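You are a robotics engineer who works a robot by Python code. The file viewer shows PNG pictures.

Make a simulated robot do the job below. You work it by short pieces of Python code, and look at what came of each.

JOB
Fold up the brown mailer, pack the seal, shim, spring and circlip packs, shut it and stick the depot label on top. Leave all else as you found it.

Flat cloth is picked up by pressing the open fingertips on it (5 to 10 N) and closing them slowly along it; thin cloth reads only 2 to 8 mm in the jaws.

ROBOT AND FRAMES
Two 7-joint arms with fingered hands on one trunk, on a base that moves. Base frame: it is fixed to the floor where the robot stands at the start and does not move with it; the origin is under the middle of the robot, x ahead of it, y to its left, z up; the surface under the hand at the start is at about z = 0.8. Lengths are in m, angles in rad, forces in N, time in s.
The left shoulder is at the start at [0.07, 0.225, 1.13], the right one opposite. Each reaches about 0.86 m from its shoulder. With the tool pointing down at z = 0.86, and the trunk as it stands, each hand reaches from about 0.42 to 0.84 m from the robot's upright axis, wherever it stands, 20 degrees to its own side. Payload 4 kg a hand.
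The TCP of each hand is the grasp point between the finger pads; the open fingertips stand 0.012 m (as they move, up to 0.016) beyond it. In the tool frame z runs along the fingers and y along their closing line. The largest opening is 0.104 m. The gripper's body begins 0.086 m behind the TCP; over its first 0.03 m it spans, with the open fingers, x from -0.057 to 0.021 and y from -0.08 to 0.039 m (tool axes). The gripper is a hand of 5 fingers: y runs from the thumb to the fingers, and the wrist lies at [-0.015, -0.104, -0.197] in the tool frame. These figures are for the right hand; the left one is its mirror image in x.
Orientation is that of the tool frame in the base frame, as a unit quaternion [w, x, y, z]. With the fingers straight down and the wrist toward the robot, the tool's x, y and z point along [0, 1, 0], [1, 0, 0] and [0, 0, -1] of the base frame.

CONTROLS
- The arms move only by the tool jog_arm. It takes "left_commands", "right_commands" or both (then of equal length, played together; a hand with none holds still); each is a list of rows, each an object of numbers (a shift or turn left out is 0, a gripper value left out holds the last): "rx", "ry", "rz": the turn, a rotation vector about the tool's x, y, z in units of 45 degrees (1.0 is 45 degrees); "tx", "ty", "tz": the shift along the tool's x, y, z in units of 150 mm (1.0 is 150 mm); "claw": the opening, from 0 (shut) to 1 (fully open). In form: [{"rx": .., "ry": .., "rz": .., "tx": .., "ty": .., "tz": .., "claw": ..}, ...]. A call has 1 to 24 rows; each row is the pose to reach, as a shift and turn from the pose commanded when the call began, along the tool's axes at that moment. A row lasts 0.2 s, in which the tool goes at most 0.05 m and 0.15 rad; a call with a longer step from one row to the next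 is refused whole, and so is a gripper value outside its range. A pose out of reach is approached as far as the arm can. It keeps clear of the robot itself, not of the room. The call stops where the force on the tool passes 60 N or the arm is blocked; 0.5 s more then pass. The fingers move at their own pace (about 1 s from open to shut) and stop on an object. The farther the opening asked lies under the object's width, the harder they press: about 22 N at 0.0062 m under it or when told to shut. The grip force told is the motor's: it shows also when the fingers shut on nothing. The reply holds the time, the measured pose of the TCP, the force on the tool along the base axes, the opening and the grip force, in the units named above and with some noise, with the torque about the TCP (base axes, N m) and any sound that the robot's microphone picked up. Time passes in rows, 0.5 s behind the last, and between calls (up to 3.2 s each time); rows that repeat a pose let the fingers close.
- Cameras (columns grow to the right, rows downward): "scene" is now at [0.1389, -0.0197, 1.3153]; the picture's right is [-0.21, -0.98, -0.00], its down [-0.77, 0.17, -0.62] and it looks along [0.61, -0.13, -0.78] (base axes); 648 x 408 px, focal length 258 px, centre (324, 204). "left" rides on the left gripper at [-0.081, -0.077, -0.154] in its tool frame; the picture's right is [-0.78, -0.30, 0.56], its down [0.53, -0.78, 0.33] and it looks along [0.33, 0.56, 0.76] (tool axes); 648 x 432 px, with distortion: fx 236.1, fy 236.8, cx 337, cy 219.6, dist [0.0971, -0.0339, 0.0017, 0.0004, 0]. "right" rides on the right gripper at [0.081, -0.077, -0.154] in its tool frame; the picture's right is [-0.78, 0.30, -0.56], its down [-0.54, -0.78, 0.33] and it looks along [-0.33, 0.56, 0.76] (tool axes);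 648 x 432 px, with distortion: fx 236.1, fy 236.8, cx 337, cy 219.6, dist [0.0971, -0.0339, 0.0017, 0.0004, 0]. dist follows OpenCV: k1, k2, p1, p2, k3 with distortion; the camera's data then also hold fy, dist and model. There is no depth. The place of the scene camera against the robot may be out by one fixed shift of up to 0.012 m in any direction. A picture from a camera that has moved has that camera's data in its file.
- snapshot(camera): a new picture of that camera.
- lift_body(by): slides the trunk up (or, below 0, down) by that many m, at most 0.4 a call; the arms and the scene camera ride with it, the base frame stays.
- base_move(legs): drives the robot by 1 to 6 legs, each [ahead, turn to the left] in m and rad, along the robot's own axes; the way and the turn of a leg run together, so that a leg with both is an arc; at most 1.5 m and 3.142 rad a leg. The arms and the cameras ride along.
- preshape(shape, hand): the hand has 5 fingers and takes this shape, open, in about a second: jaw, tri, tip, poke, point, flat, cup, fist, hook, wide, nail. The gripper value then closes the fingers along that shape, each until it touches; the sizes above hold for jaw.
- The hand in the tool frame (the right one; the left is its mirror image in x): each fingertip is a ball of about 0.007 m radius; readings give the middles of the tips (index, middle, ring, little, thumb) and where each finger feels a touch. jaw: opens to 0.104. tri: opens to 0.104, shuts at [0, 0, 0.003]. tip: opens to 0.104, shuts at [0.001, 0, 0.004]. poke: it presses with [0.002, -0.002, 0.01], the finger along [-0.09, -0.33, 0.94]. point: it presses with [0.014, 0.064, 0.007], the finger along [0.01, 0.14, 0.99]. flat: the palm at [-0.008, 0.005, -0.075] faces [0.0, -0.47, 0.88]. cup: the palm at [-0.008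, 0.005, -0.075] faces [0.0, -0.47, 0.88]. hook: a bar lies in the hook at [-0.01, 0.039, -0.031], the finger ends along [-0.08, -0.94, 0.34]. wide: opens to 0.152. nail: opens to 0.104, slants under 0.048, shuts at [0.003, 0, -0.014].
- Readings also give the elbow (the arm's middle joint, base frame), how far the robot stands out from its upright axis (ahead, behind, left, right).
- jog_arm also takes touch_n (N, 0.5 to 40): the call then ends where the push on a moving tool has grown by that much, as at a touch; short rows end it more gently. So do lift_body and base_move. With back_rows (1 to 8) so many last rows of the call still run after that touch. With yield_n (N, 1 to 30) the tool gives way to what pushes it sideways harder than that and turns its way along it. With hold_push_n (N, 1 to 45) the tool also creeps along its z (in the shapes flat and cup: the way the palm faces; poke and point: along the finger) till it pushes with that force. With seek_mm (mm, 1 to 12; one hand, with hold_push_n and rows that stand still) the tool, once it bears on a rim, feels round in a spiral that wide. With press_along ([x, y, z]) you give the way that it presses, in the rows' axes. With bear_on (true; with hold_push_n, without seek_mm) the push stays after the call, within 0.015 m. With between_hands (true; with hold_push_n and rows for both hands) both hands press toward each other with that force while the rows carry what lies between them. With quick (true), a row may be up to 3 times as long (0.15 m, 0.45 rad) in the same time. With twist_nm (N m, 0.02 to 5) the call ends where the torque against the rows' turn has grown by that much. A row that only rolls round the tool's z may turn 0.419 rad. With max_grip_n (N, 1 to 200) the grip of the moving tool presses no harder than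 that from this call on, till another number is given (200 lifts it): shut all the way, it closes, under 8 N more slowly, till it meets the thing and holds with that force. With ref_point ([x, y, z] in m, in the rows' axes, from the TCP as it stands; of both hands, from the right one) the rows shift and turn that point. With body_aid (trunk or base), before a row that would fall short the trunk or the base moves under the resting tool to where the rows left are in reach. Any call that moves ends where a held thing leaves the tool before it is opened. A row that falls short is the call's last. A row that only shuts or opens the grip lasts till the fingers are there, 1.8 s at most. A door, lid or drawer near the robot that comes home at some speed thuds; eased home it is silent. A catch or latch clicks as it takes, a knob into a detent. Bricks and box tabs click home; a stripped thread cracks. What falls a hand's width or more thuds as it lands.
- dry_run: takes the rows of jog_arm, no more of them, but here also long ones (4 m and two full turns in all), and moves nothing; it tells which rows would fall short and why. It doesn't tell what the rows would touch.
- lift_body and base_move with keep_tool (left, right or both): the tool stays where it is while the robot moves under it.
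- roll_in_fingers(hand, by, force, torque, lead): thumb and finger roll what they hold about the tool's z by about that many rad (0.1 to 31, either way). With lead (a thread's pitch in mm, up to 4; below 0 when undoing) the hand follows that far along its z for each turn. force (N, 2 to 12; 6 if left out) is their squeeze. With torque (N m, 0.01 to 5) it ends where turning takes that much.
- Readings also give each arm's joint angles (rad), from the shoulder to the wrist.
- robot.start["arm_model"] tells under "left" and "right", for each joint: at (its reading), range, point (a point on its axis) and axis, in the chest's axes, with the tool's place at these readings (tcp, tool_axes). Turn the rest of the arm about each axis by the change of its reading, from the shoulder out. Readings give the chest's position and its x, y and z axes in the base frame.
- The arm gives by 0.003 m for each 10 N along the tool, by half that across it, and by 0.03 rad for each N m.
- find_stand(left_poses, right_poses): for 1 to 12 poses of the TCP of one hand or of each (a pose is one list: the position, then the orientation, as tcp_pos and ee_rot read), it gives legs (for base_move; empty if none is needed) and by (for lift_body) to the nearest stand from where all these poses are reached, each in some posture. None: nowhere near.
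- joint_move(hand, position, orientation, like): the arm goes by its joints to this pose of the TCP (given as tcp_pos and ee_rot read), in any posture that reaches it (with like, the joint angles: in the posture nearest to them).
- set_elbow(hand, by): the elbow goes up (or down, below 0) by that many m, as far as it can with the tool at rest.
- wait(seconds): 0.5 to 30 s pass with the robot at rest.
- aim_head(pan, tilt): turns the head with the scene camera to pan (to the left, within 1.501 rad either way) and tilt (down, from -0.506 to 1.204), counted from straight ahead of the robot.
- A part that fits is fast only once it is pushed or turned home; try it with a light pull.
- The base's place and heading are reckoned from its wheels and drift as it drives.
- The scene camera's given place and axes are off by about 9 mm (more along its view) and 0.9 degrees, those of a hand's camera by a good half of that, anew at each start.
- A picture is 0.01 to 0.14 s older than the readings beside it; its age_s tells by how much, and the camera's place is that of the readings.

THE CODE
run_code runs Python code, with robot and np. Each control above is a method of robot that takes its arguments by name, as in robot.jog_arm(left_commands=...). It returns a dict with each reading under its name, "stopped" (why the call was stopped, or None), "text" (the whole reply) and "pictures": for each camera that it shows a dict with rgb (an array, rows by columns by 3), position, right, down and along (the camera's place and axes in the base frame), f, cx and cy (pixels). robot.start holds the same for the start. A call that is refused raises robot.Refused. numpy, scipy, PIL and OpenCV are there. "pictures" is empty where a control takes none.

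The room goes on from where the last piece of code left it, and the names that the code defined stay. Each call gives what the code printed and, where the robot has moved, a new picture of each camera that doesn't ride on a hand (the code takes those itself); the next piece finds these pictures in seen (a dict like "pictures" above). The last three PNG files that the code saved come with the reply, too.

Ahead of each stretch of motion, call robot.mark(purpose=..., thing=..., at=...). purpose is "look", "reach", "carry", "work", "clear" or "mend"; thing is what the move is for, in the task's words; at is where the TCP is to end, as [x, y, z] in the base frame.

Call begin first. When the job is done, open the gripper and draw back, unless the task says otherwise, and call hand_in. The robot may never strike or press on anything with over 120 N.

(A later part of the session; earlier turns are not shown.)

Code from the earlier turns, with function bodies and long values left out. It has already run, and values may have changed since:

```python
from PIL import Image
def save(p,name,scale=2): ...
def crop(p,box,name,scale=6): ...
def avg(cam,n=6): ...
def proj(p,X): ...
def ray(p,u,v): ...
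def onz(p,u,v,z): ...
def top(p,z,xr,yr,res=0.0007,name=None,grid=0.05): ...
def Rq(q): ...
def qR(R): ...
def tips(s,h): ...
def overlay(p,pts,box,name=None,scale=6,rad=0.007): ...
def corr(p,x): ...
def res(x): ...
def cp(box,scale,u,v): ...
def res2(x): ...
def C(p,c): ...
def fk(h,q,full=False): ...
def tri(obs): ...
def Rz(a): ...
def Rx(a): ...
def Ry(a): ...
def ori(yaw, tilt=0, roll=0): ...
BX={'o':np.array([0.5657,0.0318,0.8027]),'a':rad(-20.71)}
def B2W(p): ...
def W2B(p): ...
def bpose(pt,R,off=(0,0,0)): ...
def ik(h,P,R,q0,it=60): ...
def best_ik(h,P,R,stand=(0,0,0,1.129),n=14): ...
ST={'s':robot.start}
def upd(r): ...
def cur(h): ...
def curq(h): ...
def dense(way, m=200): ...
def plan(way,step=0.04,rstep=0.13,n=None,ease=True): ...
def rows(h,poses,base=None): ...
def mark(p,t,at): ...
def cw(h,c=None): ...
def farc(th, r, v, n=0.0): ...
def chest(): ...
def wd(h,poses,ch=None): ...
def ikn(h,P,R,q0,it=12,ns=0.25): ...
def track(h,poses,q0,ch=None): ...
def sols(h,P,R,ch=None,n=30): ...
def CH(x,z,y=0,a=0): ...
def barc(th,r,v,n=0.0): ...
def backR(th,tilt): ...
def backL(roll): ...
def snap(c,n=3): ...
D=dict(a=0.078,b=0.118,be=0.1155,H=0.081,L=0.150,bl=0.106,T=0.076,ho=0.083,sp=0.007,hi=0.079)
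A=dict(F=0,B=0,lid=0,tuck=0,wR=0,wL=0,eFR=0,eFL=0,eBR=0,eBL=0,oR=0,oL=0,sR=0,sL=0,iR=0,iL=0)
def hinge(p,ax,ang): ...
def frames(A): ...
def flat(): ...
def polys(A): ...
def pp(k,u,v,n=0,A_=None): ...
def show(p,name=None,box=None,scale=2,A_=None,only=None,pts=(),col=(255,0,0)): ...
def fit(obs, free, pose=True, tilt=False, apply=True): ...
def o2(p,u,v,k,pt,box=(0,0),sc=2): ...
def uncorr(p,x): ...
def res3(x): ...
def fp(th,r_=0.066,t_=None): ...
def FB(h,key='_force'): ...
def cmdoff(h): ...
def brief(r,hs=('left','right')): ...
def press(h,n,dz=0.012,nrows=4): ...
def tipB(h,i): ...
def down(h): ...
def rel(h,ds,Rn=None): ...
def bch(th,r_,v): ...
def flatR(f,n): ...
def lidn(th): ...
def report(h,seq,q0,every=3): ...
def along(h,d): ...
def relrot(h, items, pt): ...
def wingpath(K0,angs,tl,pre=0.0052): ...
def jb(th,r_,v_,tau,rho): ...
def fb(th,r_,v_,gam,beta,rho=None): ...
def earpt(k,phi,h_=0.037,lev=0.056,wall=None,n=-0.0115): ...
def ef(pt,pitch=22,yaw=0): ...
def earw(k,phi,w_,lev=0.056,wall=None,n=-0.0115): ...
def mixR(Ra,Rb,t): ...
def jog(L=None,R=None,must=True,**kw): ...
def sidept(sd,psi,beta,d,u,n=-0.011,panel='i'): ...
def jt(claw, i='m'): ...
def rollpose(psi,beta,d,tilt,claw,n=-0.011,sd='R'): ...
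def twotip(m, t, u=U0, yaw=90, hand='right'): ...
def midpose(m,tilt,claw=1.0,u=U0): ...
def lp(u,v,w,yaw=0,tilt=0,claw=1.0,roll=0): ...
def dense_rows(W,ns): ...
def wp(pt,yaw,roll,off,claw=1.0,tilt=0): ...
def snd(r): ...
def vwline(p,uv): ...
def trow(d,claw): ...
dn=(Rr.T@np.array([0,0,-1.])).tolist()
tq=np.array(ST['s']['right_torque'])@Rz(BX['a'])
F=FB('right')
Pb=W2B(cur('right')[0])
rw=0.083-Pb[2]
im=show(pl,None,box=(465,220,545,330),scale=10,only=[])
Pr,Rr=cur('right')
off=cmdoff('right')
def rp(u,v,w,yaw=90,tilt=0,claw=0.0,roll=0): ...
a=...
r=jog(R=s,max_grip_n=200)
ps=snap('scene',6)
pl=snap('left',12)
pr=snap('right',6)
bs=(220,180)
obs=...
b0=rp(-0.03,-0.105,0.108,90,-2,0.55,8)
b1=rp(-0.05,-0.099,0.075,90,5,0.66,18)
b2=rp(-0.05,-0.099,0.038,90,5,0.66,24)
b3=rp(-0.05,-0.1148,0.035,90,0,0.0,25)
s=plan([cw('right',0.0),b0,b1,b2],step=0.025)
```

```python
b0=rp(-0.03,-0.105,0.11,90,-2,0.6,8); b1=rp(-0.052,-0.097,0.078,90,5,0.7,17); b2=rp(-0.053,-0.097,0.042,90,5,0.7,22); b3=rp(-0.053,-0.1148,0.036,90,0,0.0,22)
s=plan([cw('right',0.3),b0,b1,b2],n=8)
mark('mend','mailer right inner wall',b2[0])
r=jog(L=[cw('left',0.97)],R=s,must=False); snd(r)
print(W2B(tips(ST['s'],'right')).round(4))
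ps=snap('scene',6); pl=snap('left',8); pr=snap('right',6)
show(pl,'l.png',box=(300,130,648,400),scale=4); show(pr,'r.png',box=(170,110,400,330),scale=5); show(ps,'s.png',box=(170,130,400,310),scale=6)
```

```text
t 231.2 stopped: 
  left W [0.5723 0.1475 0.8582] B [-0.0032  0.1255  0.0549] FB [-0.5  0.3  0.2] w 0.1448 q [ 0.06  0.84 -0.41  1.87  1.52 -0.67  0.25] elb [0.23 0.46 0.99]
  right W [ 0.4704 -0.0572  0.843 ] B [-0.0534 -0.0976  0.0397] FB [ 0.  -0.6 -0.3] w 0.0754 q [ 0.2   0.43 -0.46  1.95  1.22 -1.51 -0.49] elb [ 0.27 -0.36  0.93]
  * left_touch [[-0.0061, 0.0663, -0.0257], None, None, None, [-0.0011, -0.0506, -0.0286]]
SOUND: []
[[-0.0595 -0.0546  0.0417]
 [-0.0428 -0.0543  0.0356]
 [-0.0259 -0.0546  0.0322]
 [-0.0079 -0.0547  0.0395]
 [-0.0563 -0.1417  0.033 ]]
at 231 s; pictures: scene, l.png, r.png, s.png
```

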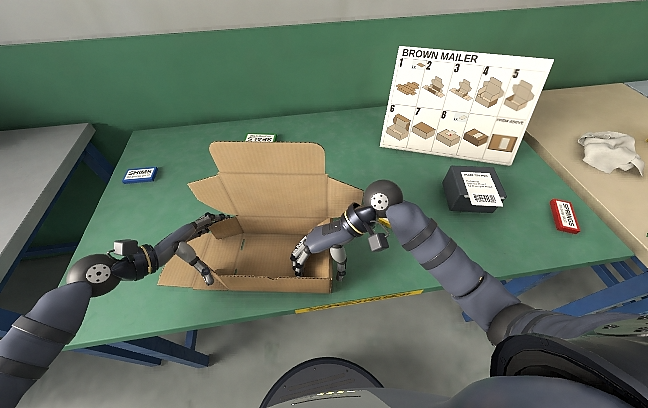

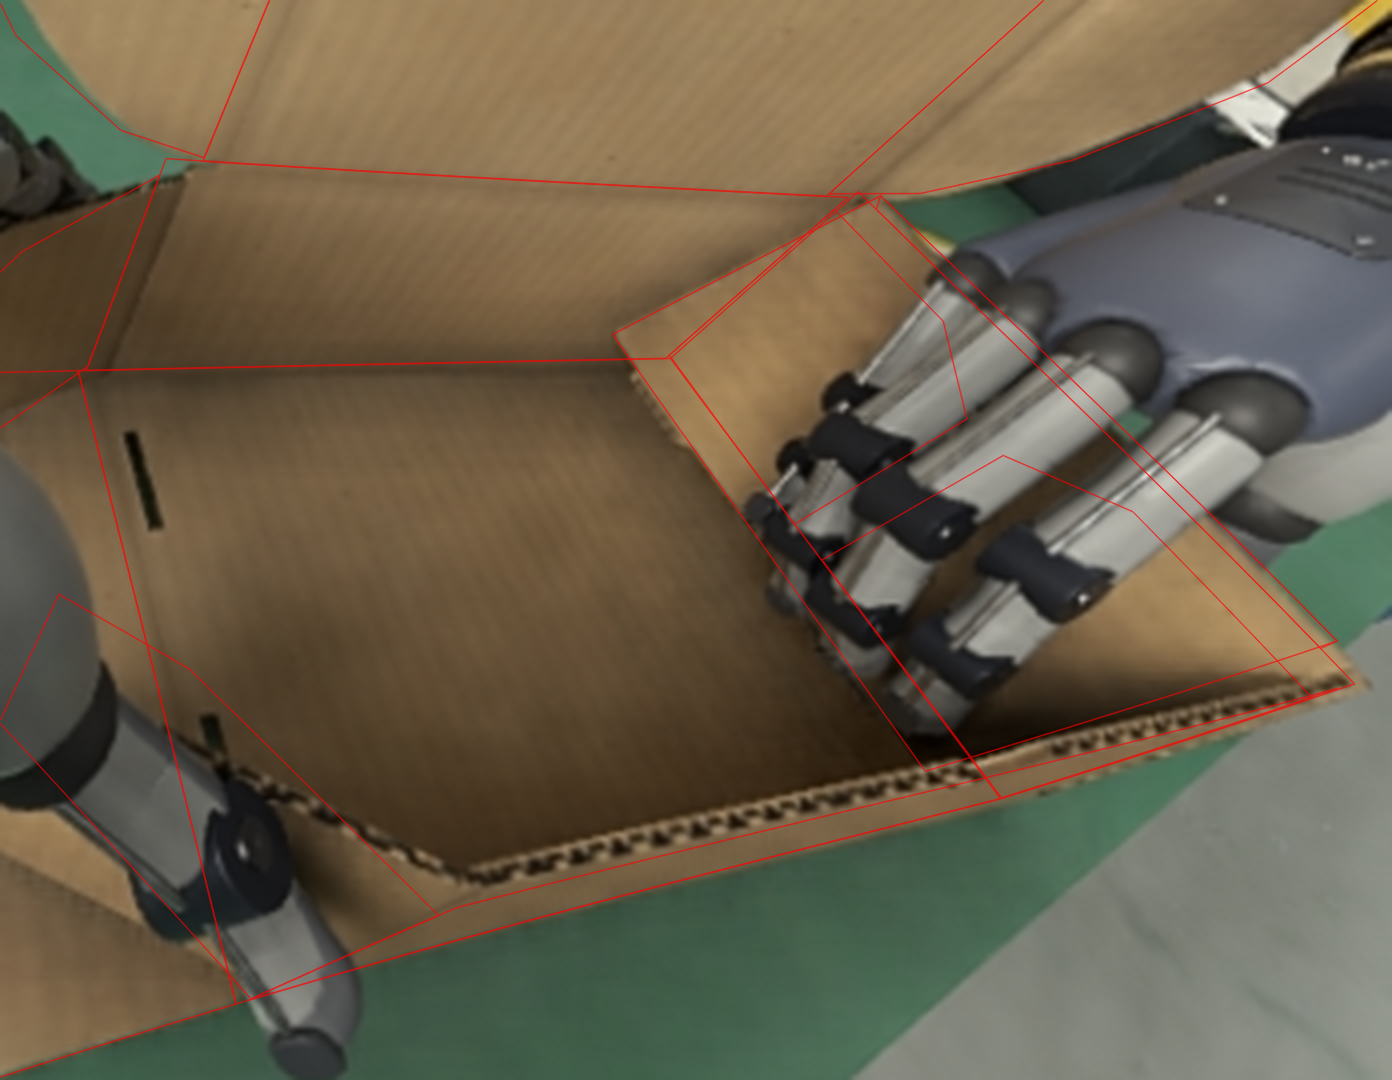

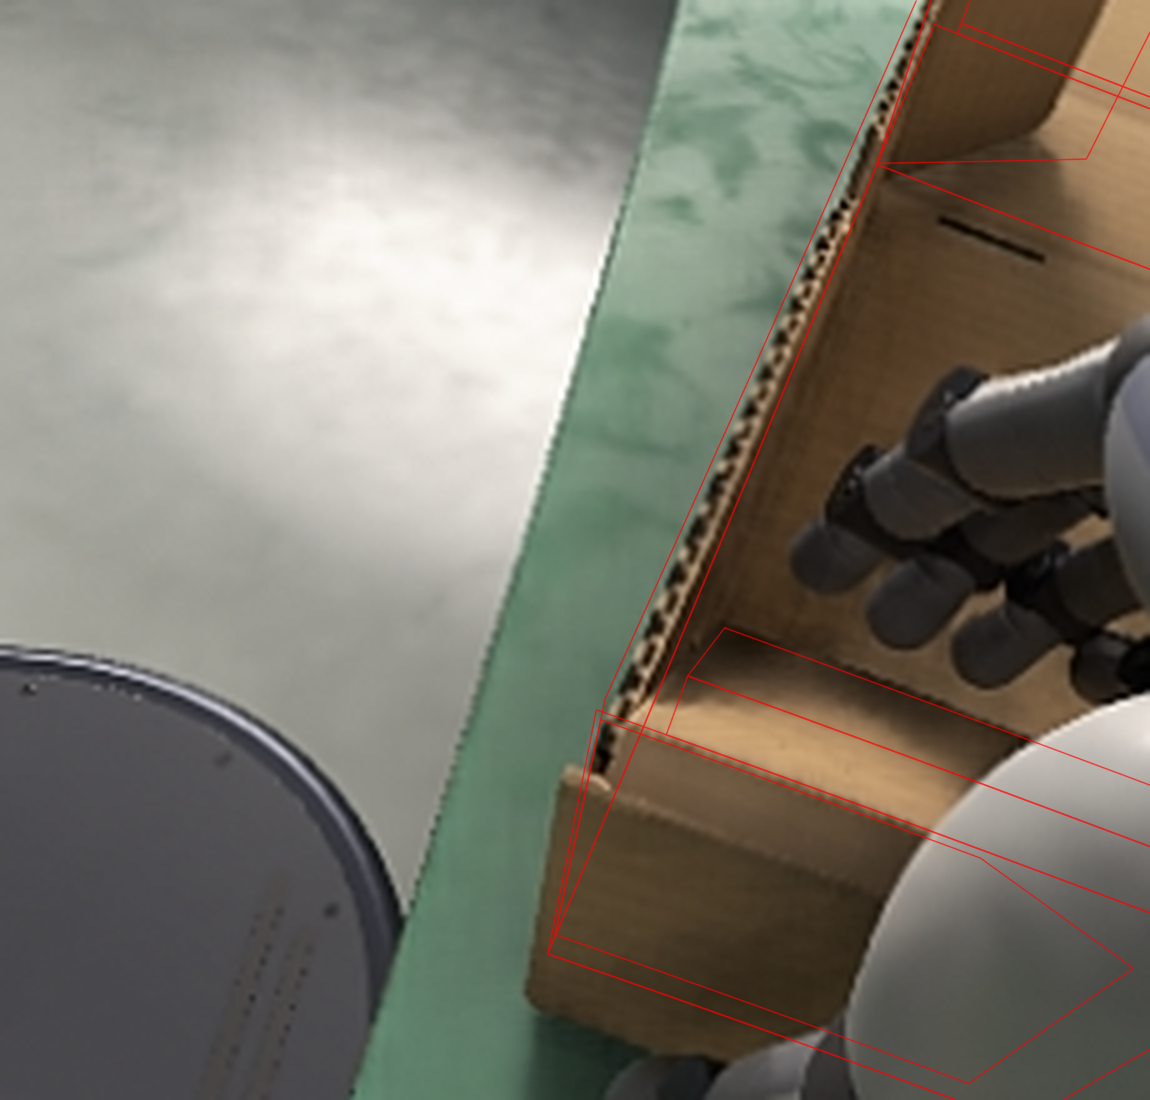

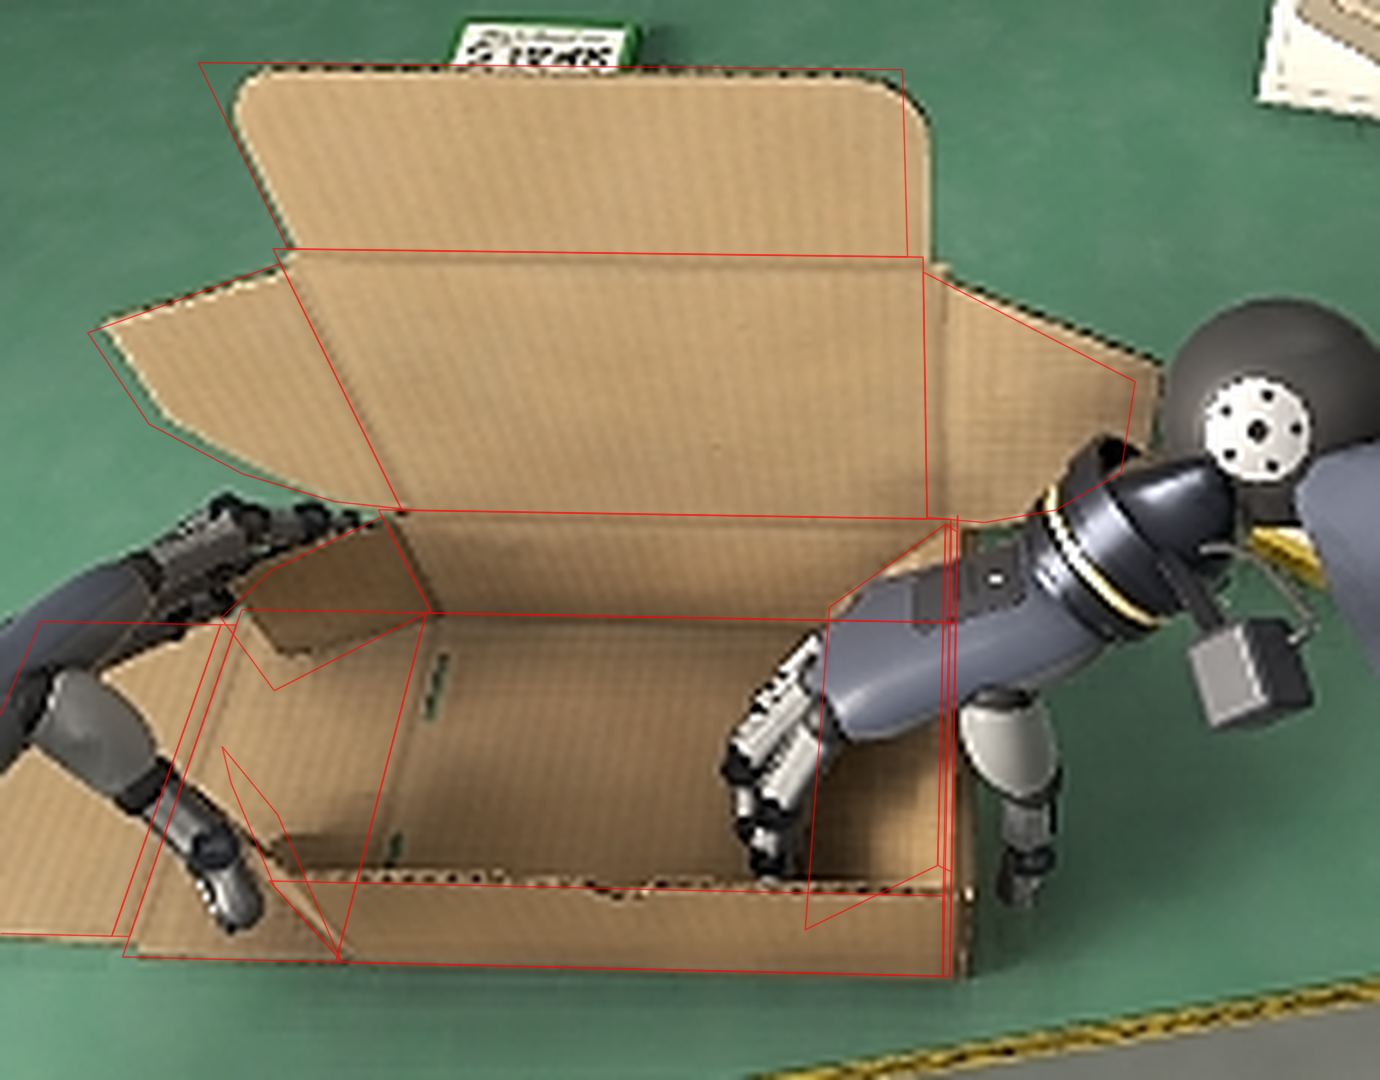

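```python
bs=(170,130)
obs=[o2(ps,444,655,'base',(0.056,0.1117),bs,6),o2(ps,429,718,'base',(0.025,0.1117),bs,6),o2(ps,397,833,'base',(-0.025,0.1117),bs,6),o2(ps,969,975,'base',(-0.081,-0.120,-0.002),bs,6),
o2(pr,527,993,'base',(-0.081,-0.120,-0.002),(170,110),5),o2(pr,566,770,'oR',(-0.081,-0.202,-0.001),(170,110),5),o2(pr,940,219,'base',(-0.056,0.1117),(170,110),5),o2(pr,1044,260,'base',(-0.025,0.1117),(170,110),5),
o2(pl,131,432,'base',(0.056,0.1117),(300,130),4),o2(pl,156,529,'base',(0.025,0.1117),(300,130),4),o2(pl,209,716,'base',(-0.025,0.1117),(300,130),4),o2(pl,1371,684,'oR',(-0.081,-0.202,-0.001),(300,130),4),o2(pl,187,175,'B',(0.154,0.1155),(300,130),4),o2(pl,468,880,'F',(-0.159,0.1168,-0.0015),(300,130),4)]
x=fit(obs,['B','F','oR'])
print(W2B(tips(ST['s'],'right')).round(4))
b3=rp(-0.053,-0.1148,0.037,90,0,0.0,22)
Pr,Rr=cur('right')
s=dense_rows([(Pr,Rr,0.7),b3],[6])+[b3]*2
mark('work','mailer right inner wall',b3[0])
r=jog(R=s,must=False,max_grip_n=8); snd(r)
print(W2B(tips(ST['s'],'right')).round(4),ST['s']['right_grasp_force'])
```

```text
shift [ 0.0002 -0.0048 -0.    ] yaw,pitch,roll [ 0.6 -0.  -0. ] {'B': np.float64(90.8), 'F': np.float64(92.9), 'oR': np.float64(88.9)} res [-1.   0.1 -1.   0.3 -0.1 -0.3 -0.   0.7 -0.5  2.  -0.3 -0.5  0.2 -0.8 -0.  -1.2 -0.9 -0.7 -0.3 -1.1  0.1 -0.5  1.7 -1.4 -3.1  0.4  1.  -0.3]
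[[-0.0614 -0.0493  0.0417]
 [-0.0447 -0.0492  0.0356]
 [-0.0278 -0.0497  0.0322]
 [-0.0098 -0.0499  0.0395]
 [-0.0591 -0.1364  0.033 ]]
t 233.3 stopped: 
  right W [ 0.4675 -0.0817  0.8415] B [-0.053  -0.1169  0.0382] FB [-0.5 -1.  -0.7] w 0.0258 q [ 0.23  0.45 -0.46  1.95  1.22 -1.59 -0.47] elb [ 0.28 -0.36  0.93]
  * left_mean force [-0.18, 0.47, 0.08]
  * left_touch [[-0.0051, 0.0692, -0.0262], None, None, None, [-0.0001, -0.0496, -0.0309]]
  * right_mean force [-0.13, -0.08, 0.14]
  * right_touch [[0.0056, 0.0046, 0.0036], None, None, None, [0.001, -0.0159, 0.0015]]
SOUND: []
[[-0.0591 -0.1071  0.0375]
 [-0.0434 -0.1015  0.0307]
 [-0.0276 -0.0923  0.0278]
 [-0.0081 -0.0759  0.0325]
 [-0.0548 -0.1388  0.0371]] 7.5
at 233 s; pictures: scene
```

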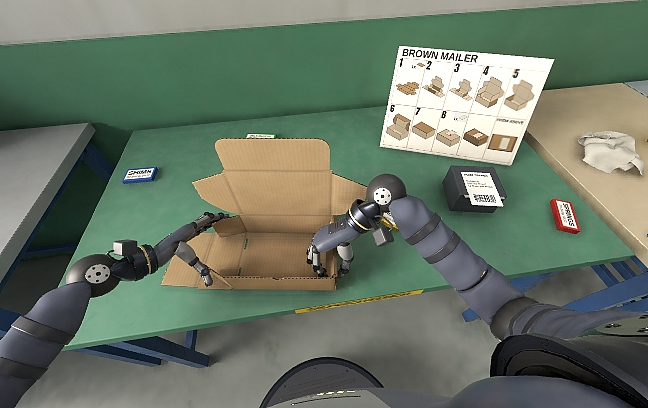

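```python
BX['o']=BX['o']+Rz(BX['a'])@[0,-0.0105,0]; A.update(sR=55,iR=117)
ps=snap('scene',6); pl=snap('left',8); pr=snap('right',6)
show(pl,'l.png',box=(300,130,648,400),scale=4); show(pr,'r.png',box=(170,110,400,330),scale=5); show(ps,'s.png',box=(170,130,400,310),scale=6)
```

```text
at 234 s; pictures: l.png, r.png, s.png
```

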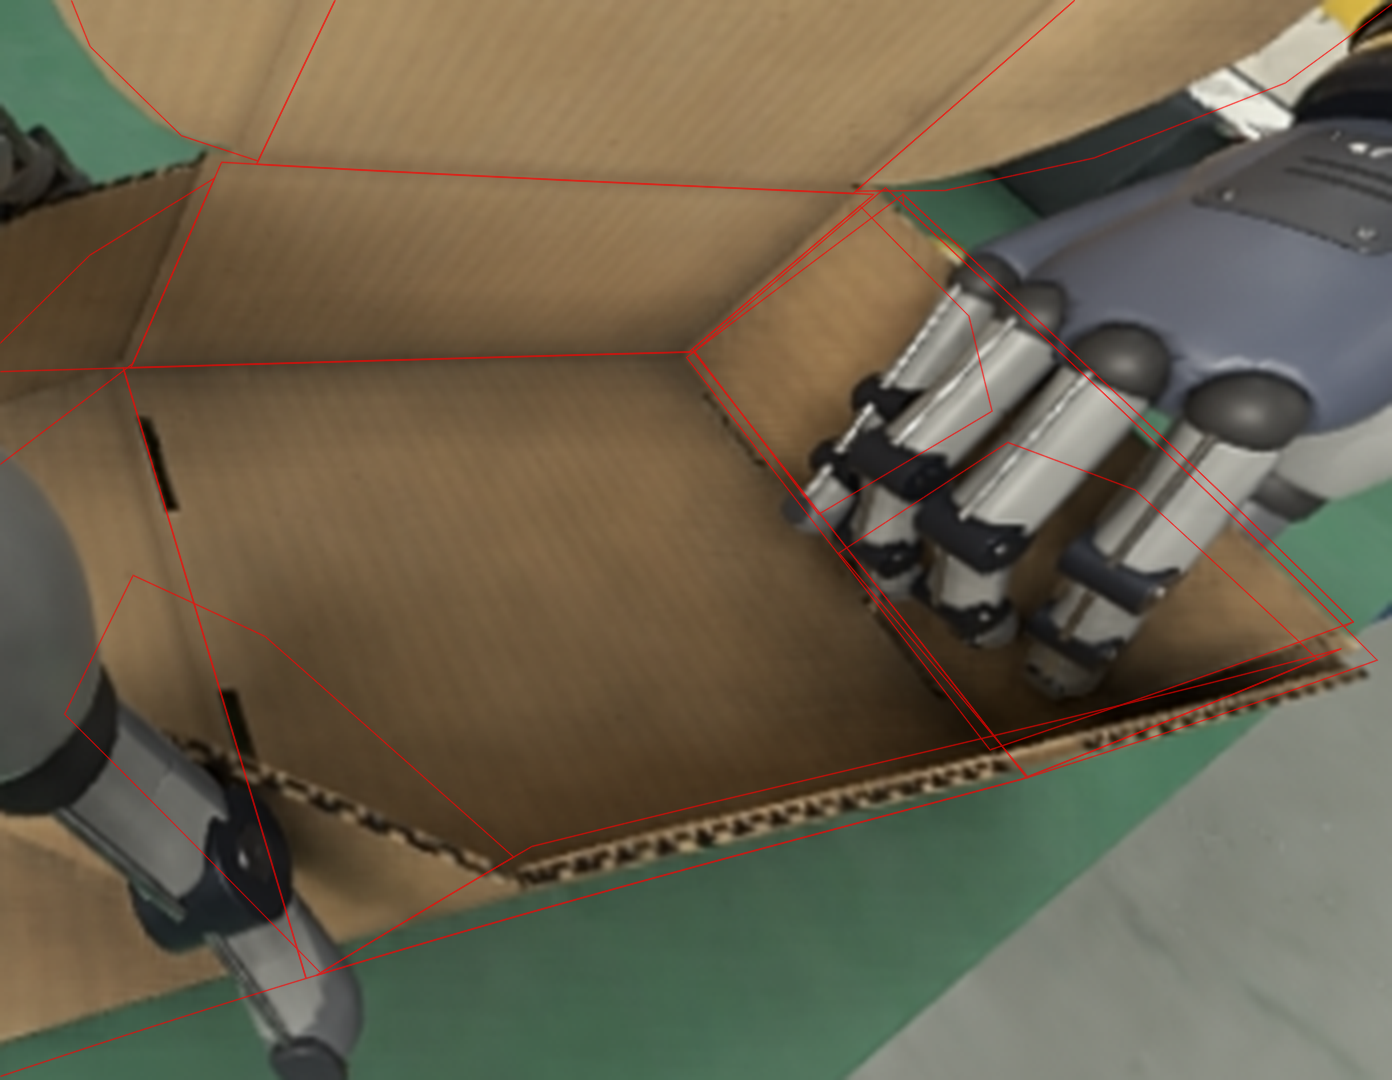

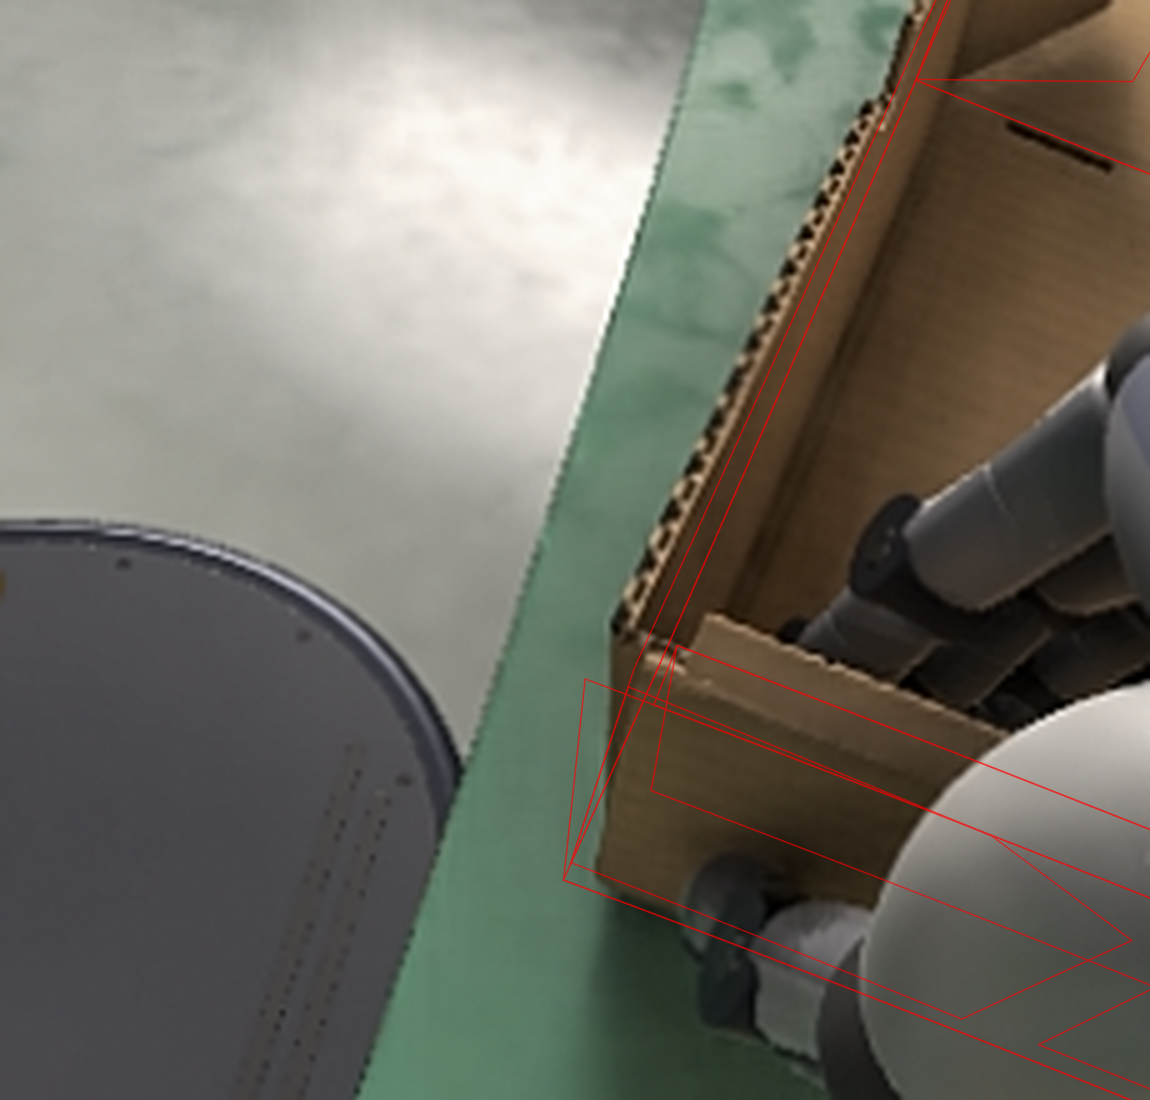

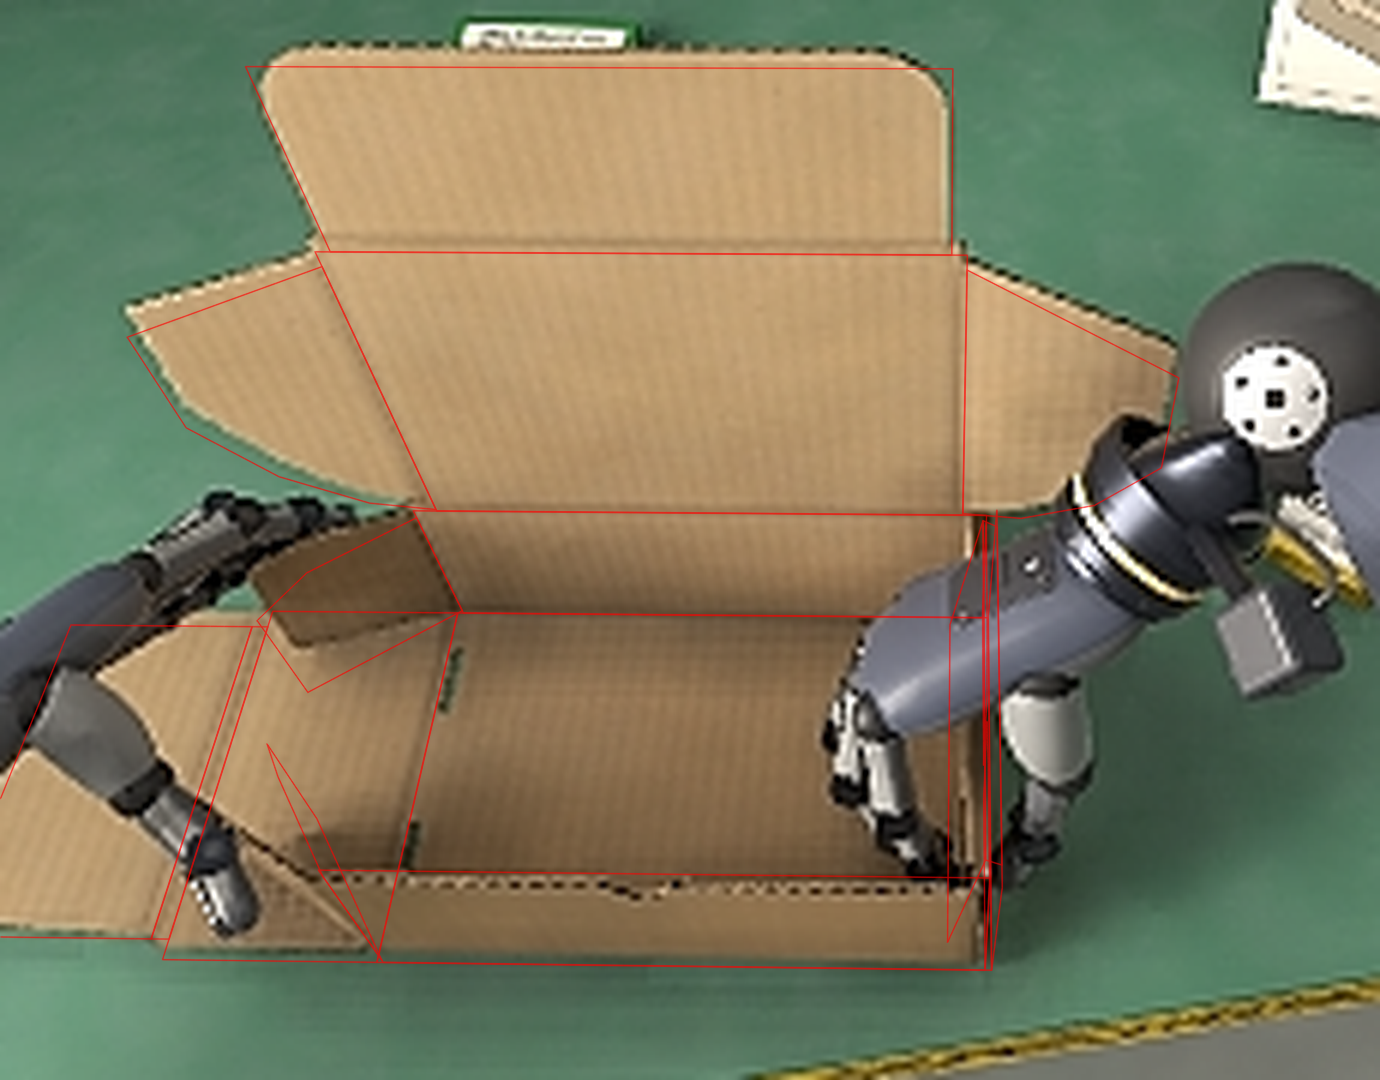

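```python
ps=snap('scene');pl=snap('left');pr=snap('right')
show(ps,'s.png',(170,130,370,310),6,only=['floor','F','B','oL','iL','sL','lid'] if 'floor' in polys(A) else None)
show(pl,'l.png',None,2,only=[])
show(pr,'r.png',None,2,only=[])
print(list(polys(A).keys()))
```

```text
['base', 'F', 'B', 'lid', 'tuck', 'eBL', 'eFL', 'wL', 'oL', 'sL', 'iL', 'eBR', 'eFR', 'wR', 'oR', 'sR', 'iR']
at 234 s; pictures: s.png, l.png, r.png
```

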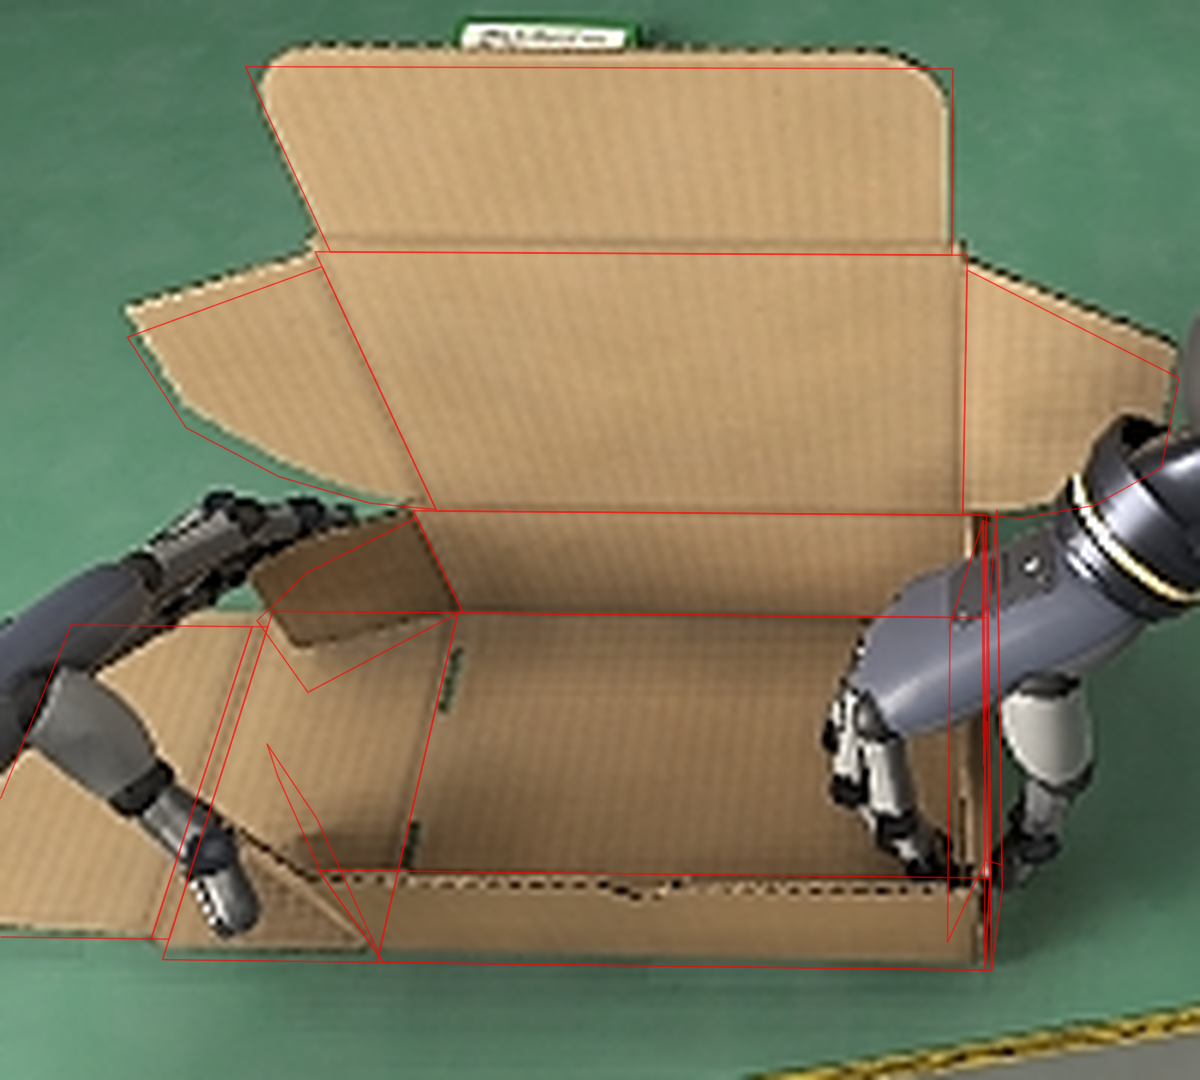

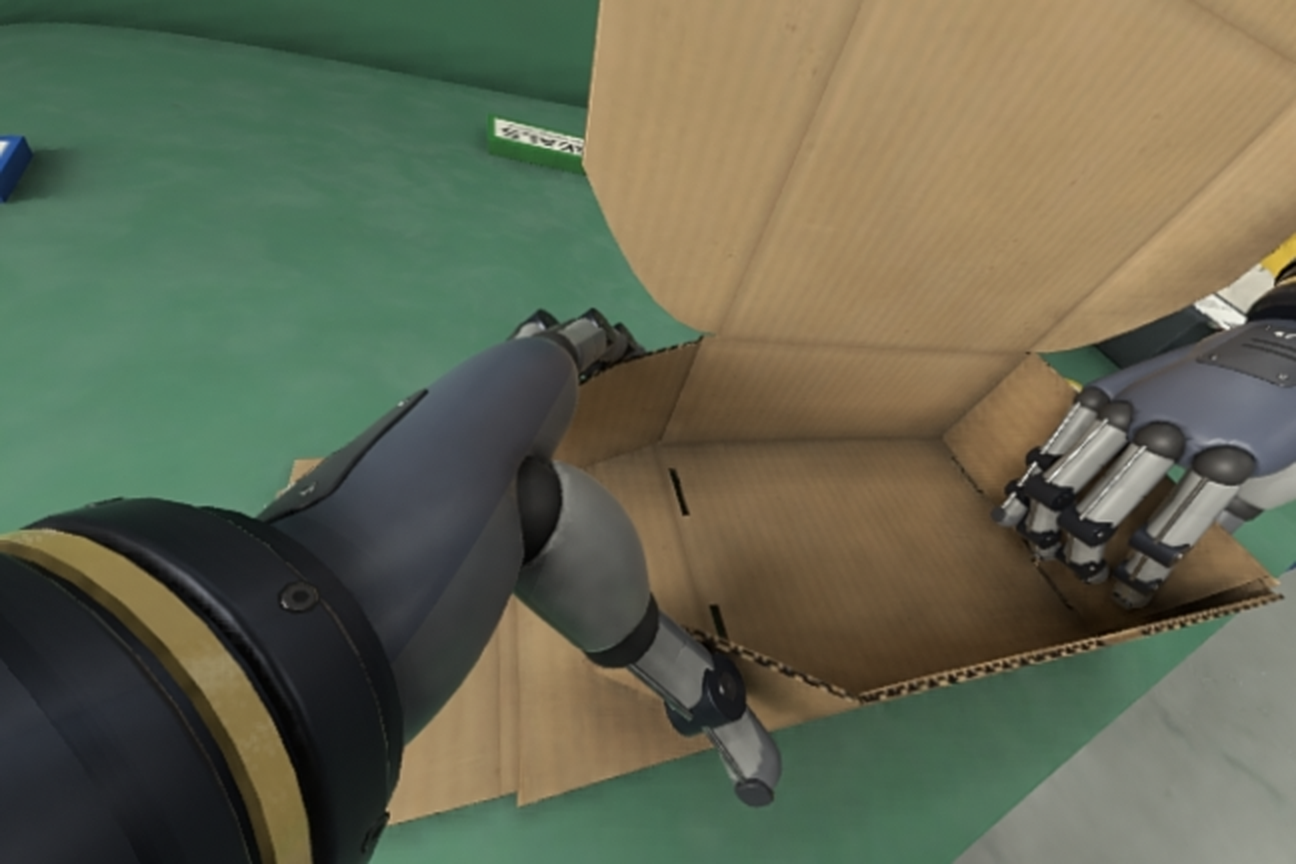

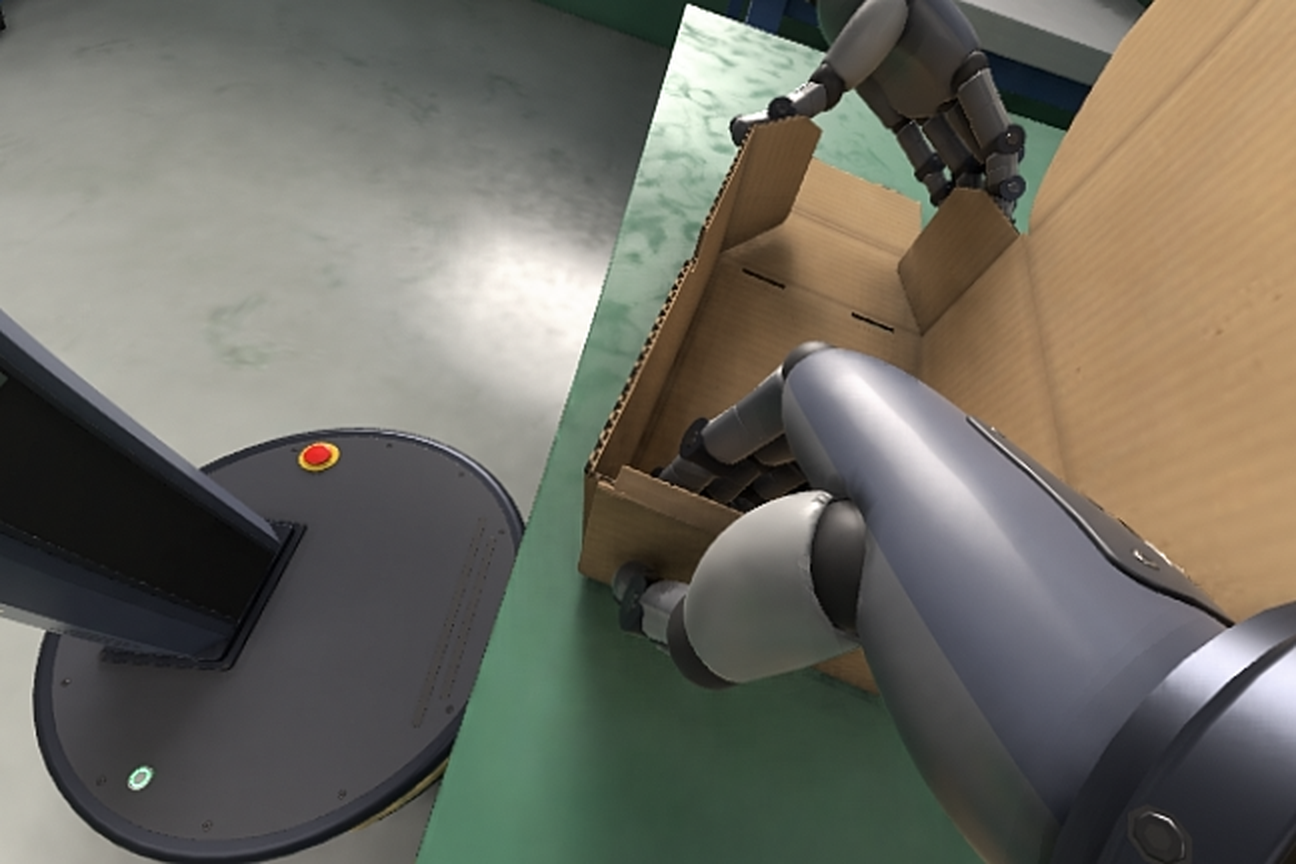

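```python
print(D); print(flat()['base'],flat()['iR'],flat()['eFR'])
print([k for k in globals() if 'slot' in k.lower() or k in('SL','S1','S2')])
show(ps,'s.png',(170,130,370,310),6,only=[])
show(pl,'l.png',(300,130,648,400),4,only=[])
show(pr,'r.png',(270,40,540,320),4,only=[])
print(ST['s']['left_touch'] if 'left_touch' in ST['s'] else [k for k in ST['s']])
```

```text
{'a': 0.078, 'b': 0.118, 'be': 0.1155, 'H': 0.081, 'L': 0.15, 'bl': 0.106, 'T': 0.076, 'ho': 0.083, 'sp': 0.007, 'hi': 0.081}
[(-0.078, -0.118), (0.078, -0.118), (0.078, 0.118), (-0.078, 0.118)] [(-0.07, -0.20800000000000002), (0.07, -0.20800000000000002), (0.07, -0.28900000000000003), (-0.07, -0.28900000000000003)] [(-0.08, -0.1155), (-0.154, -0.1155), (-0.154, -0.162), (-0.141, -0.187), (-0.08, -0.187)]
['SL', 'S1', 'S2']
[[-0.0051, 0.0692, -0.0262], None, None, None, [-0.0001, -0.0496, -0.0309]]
at 234 s; pictures: s.png, l.png, r.png
```

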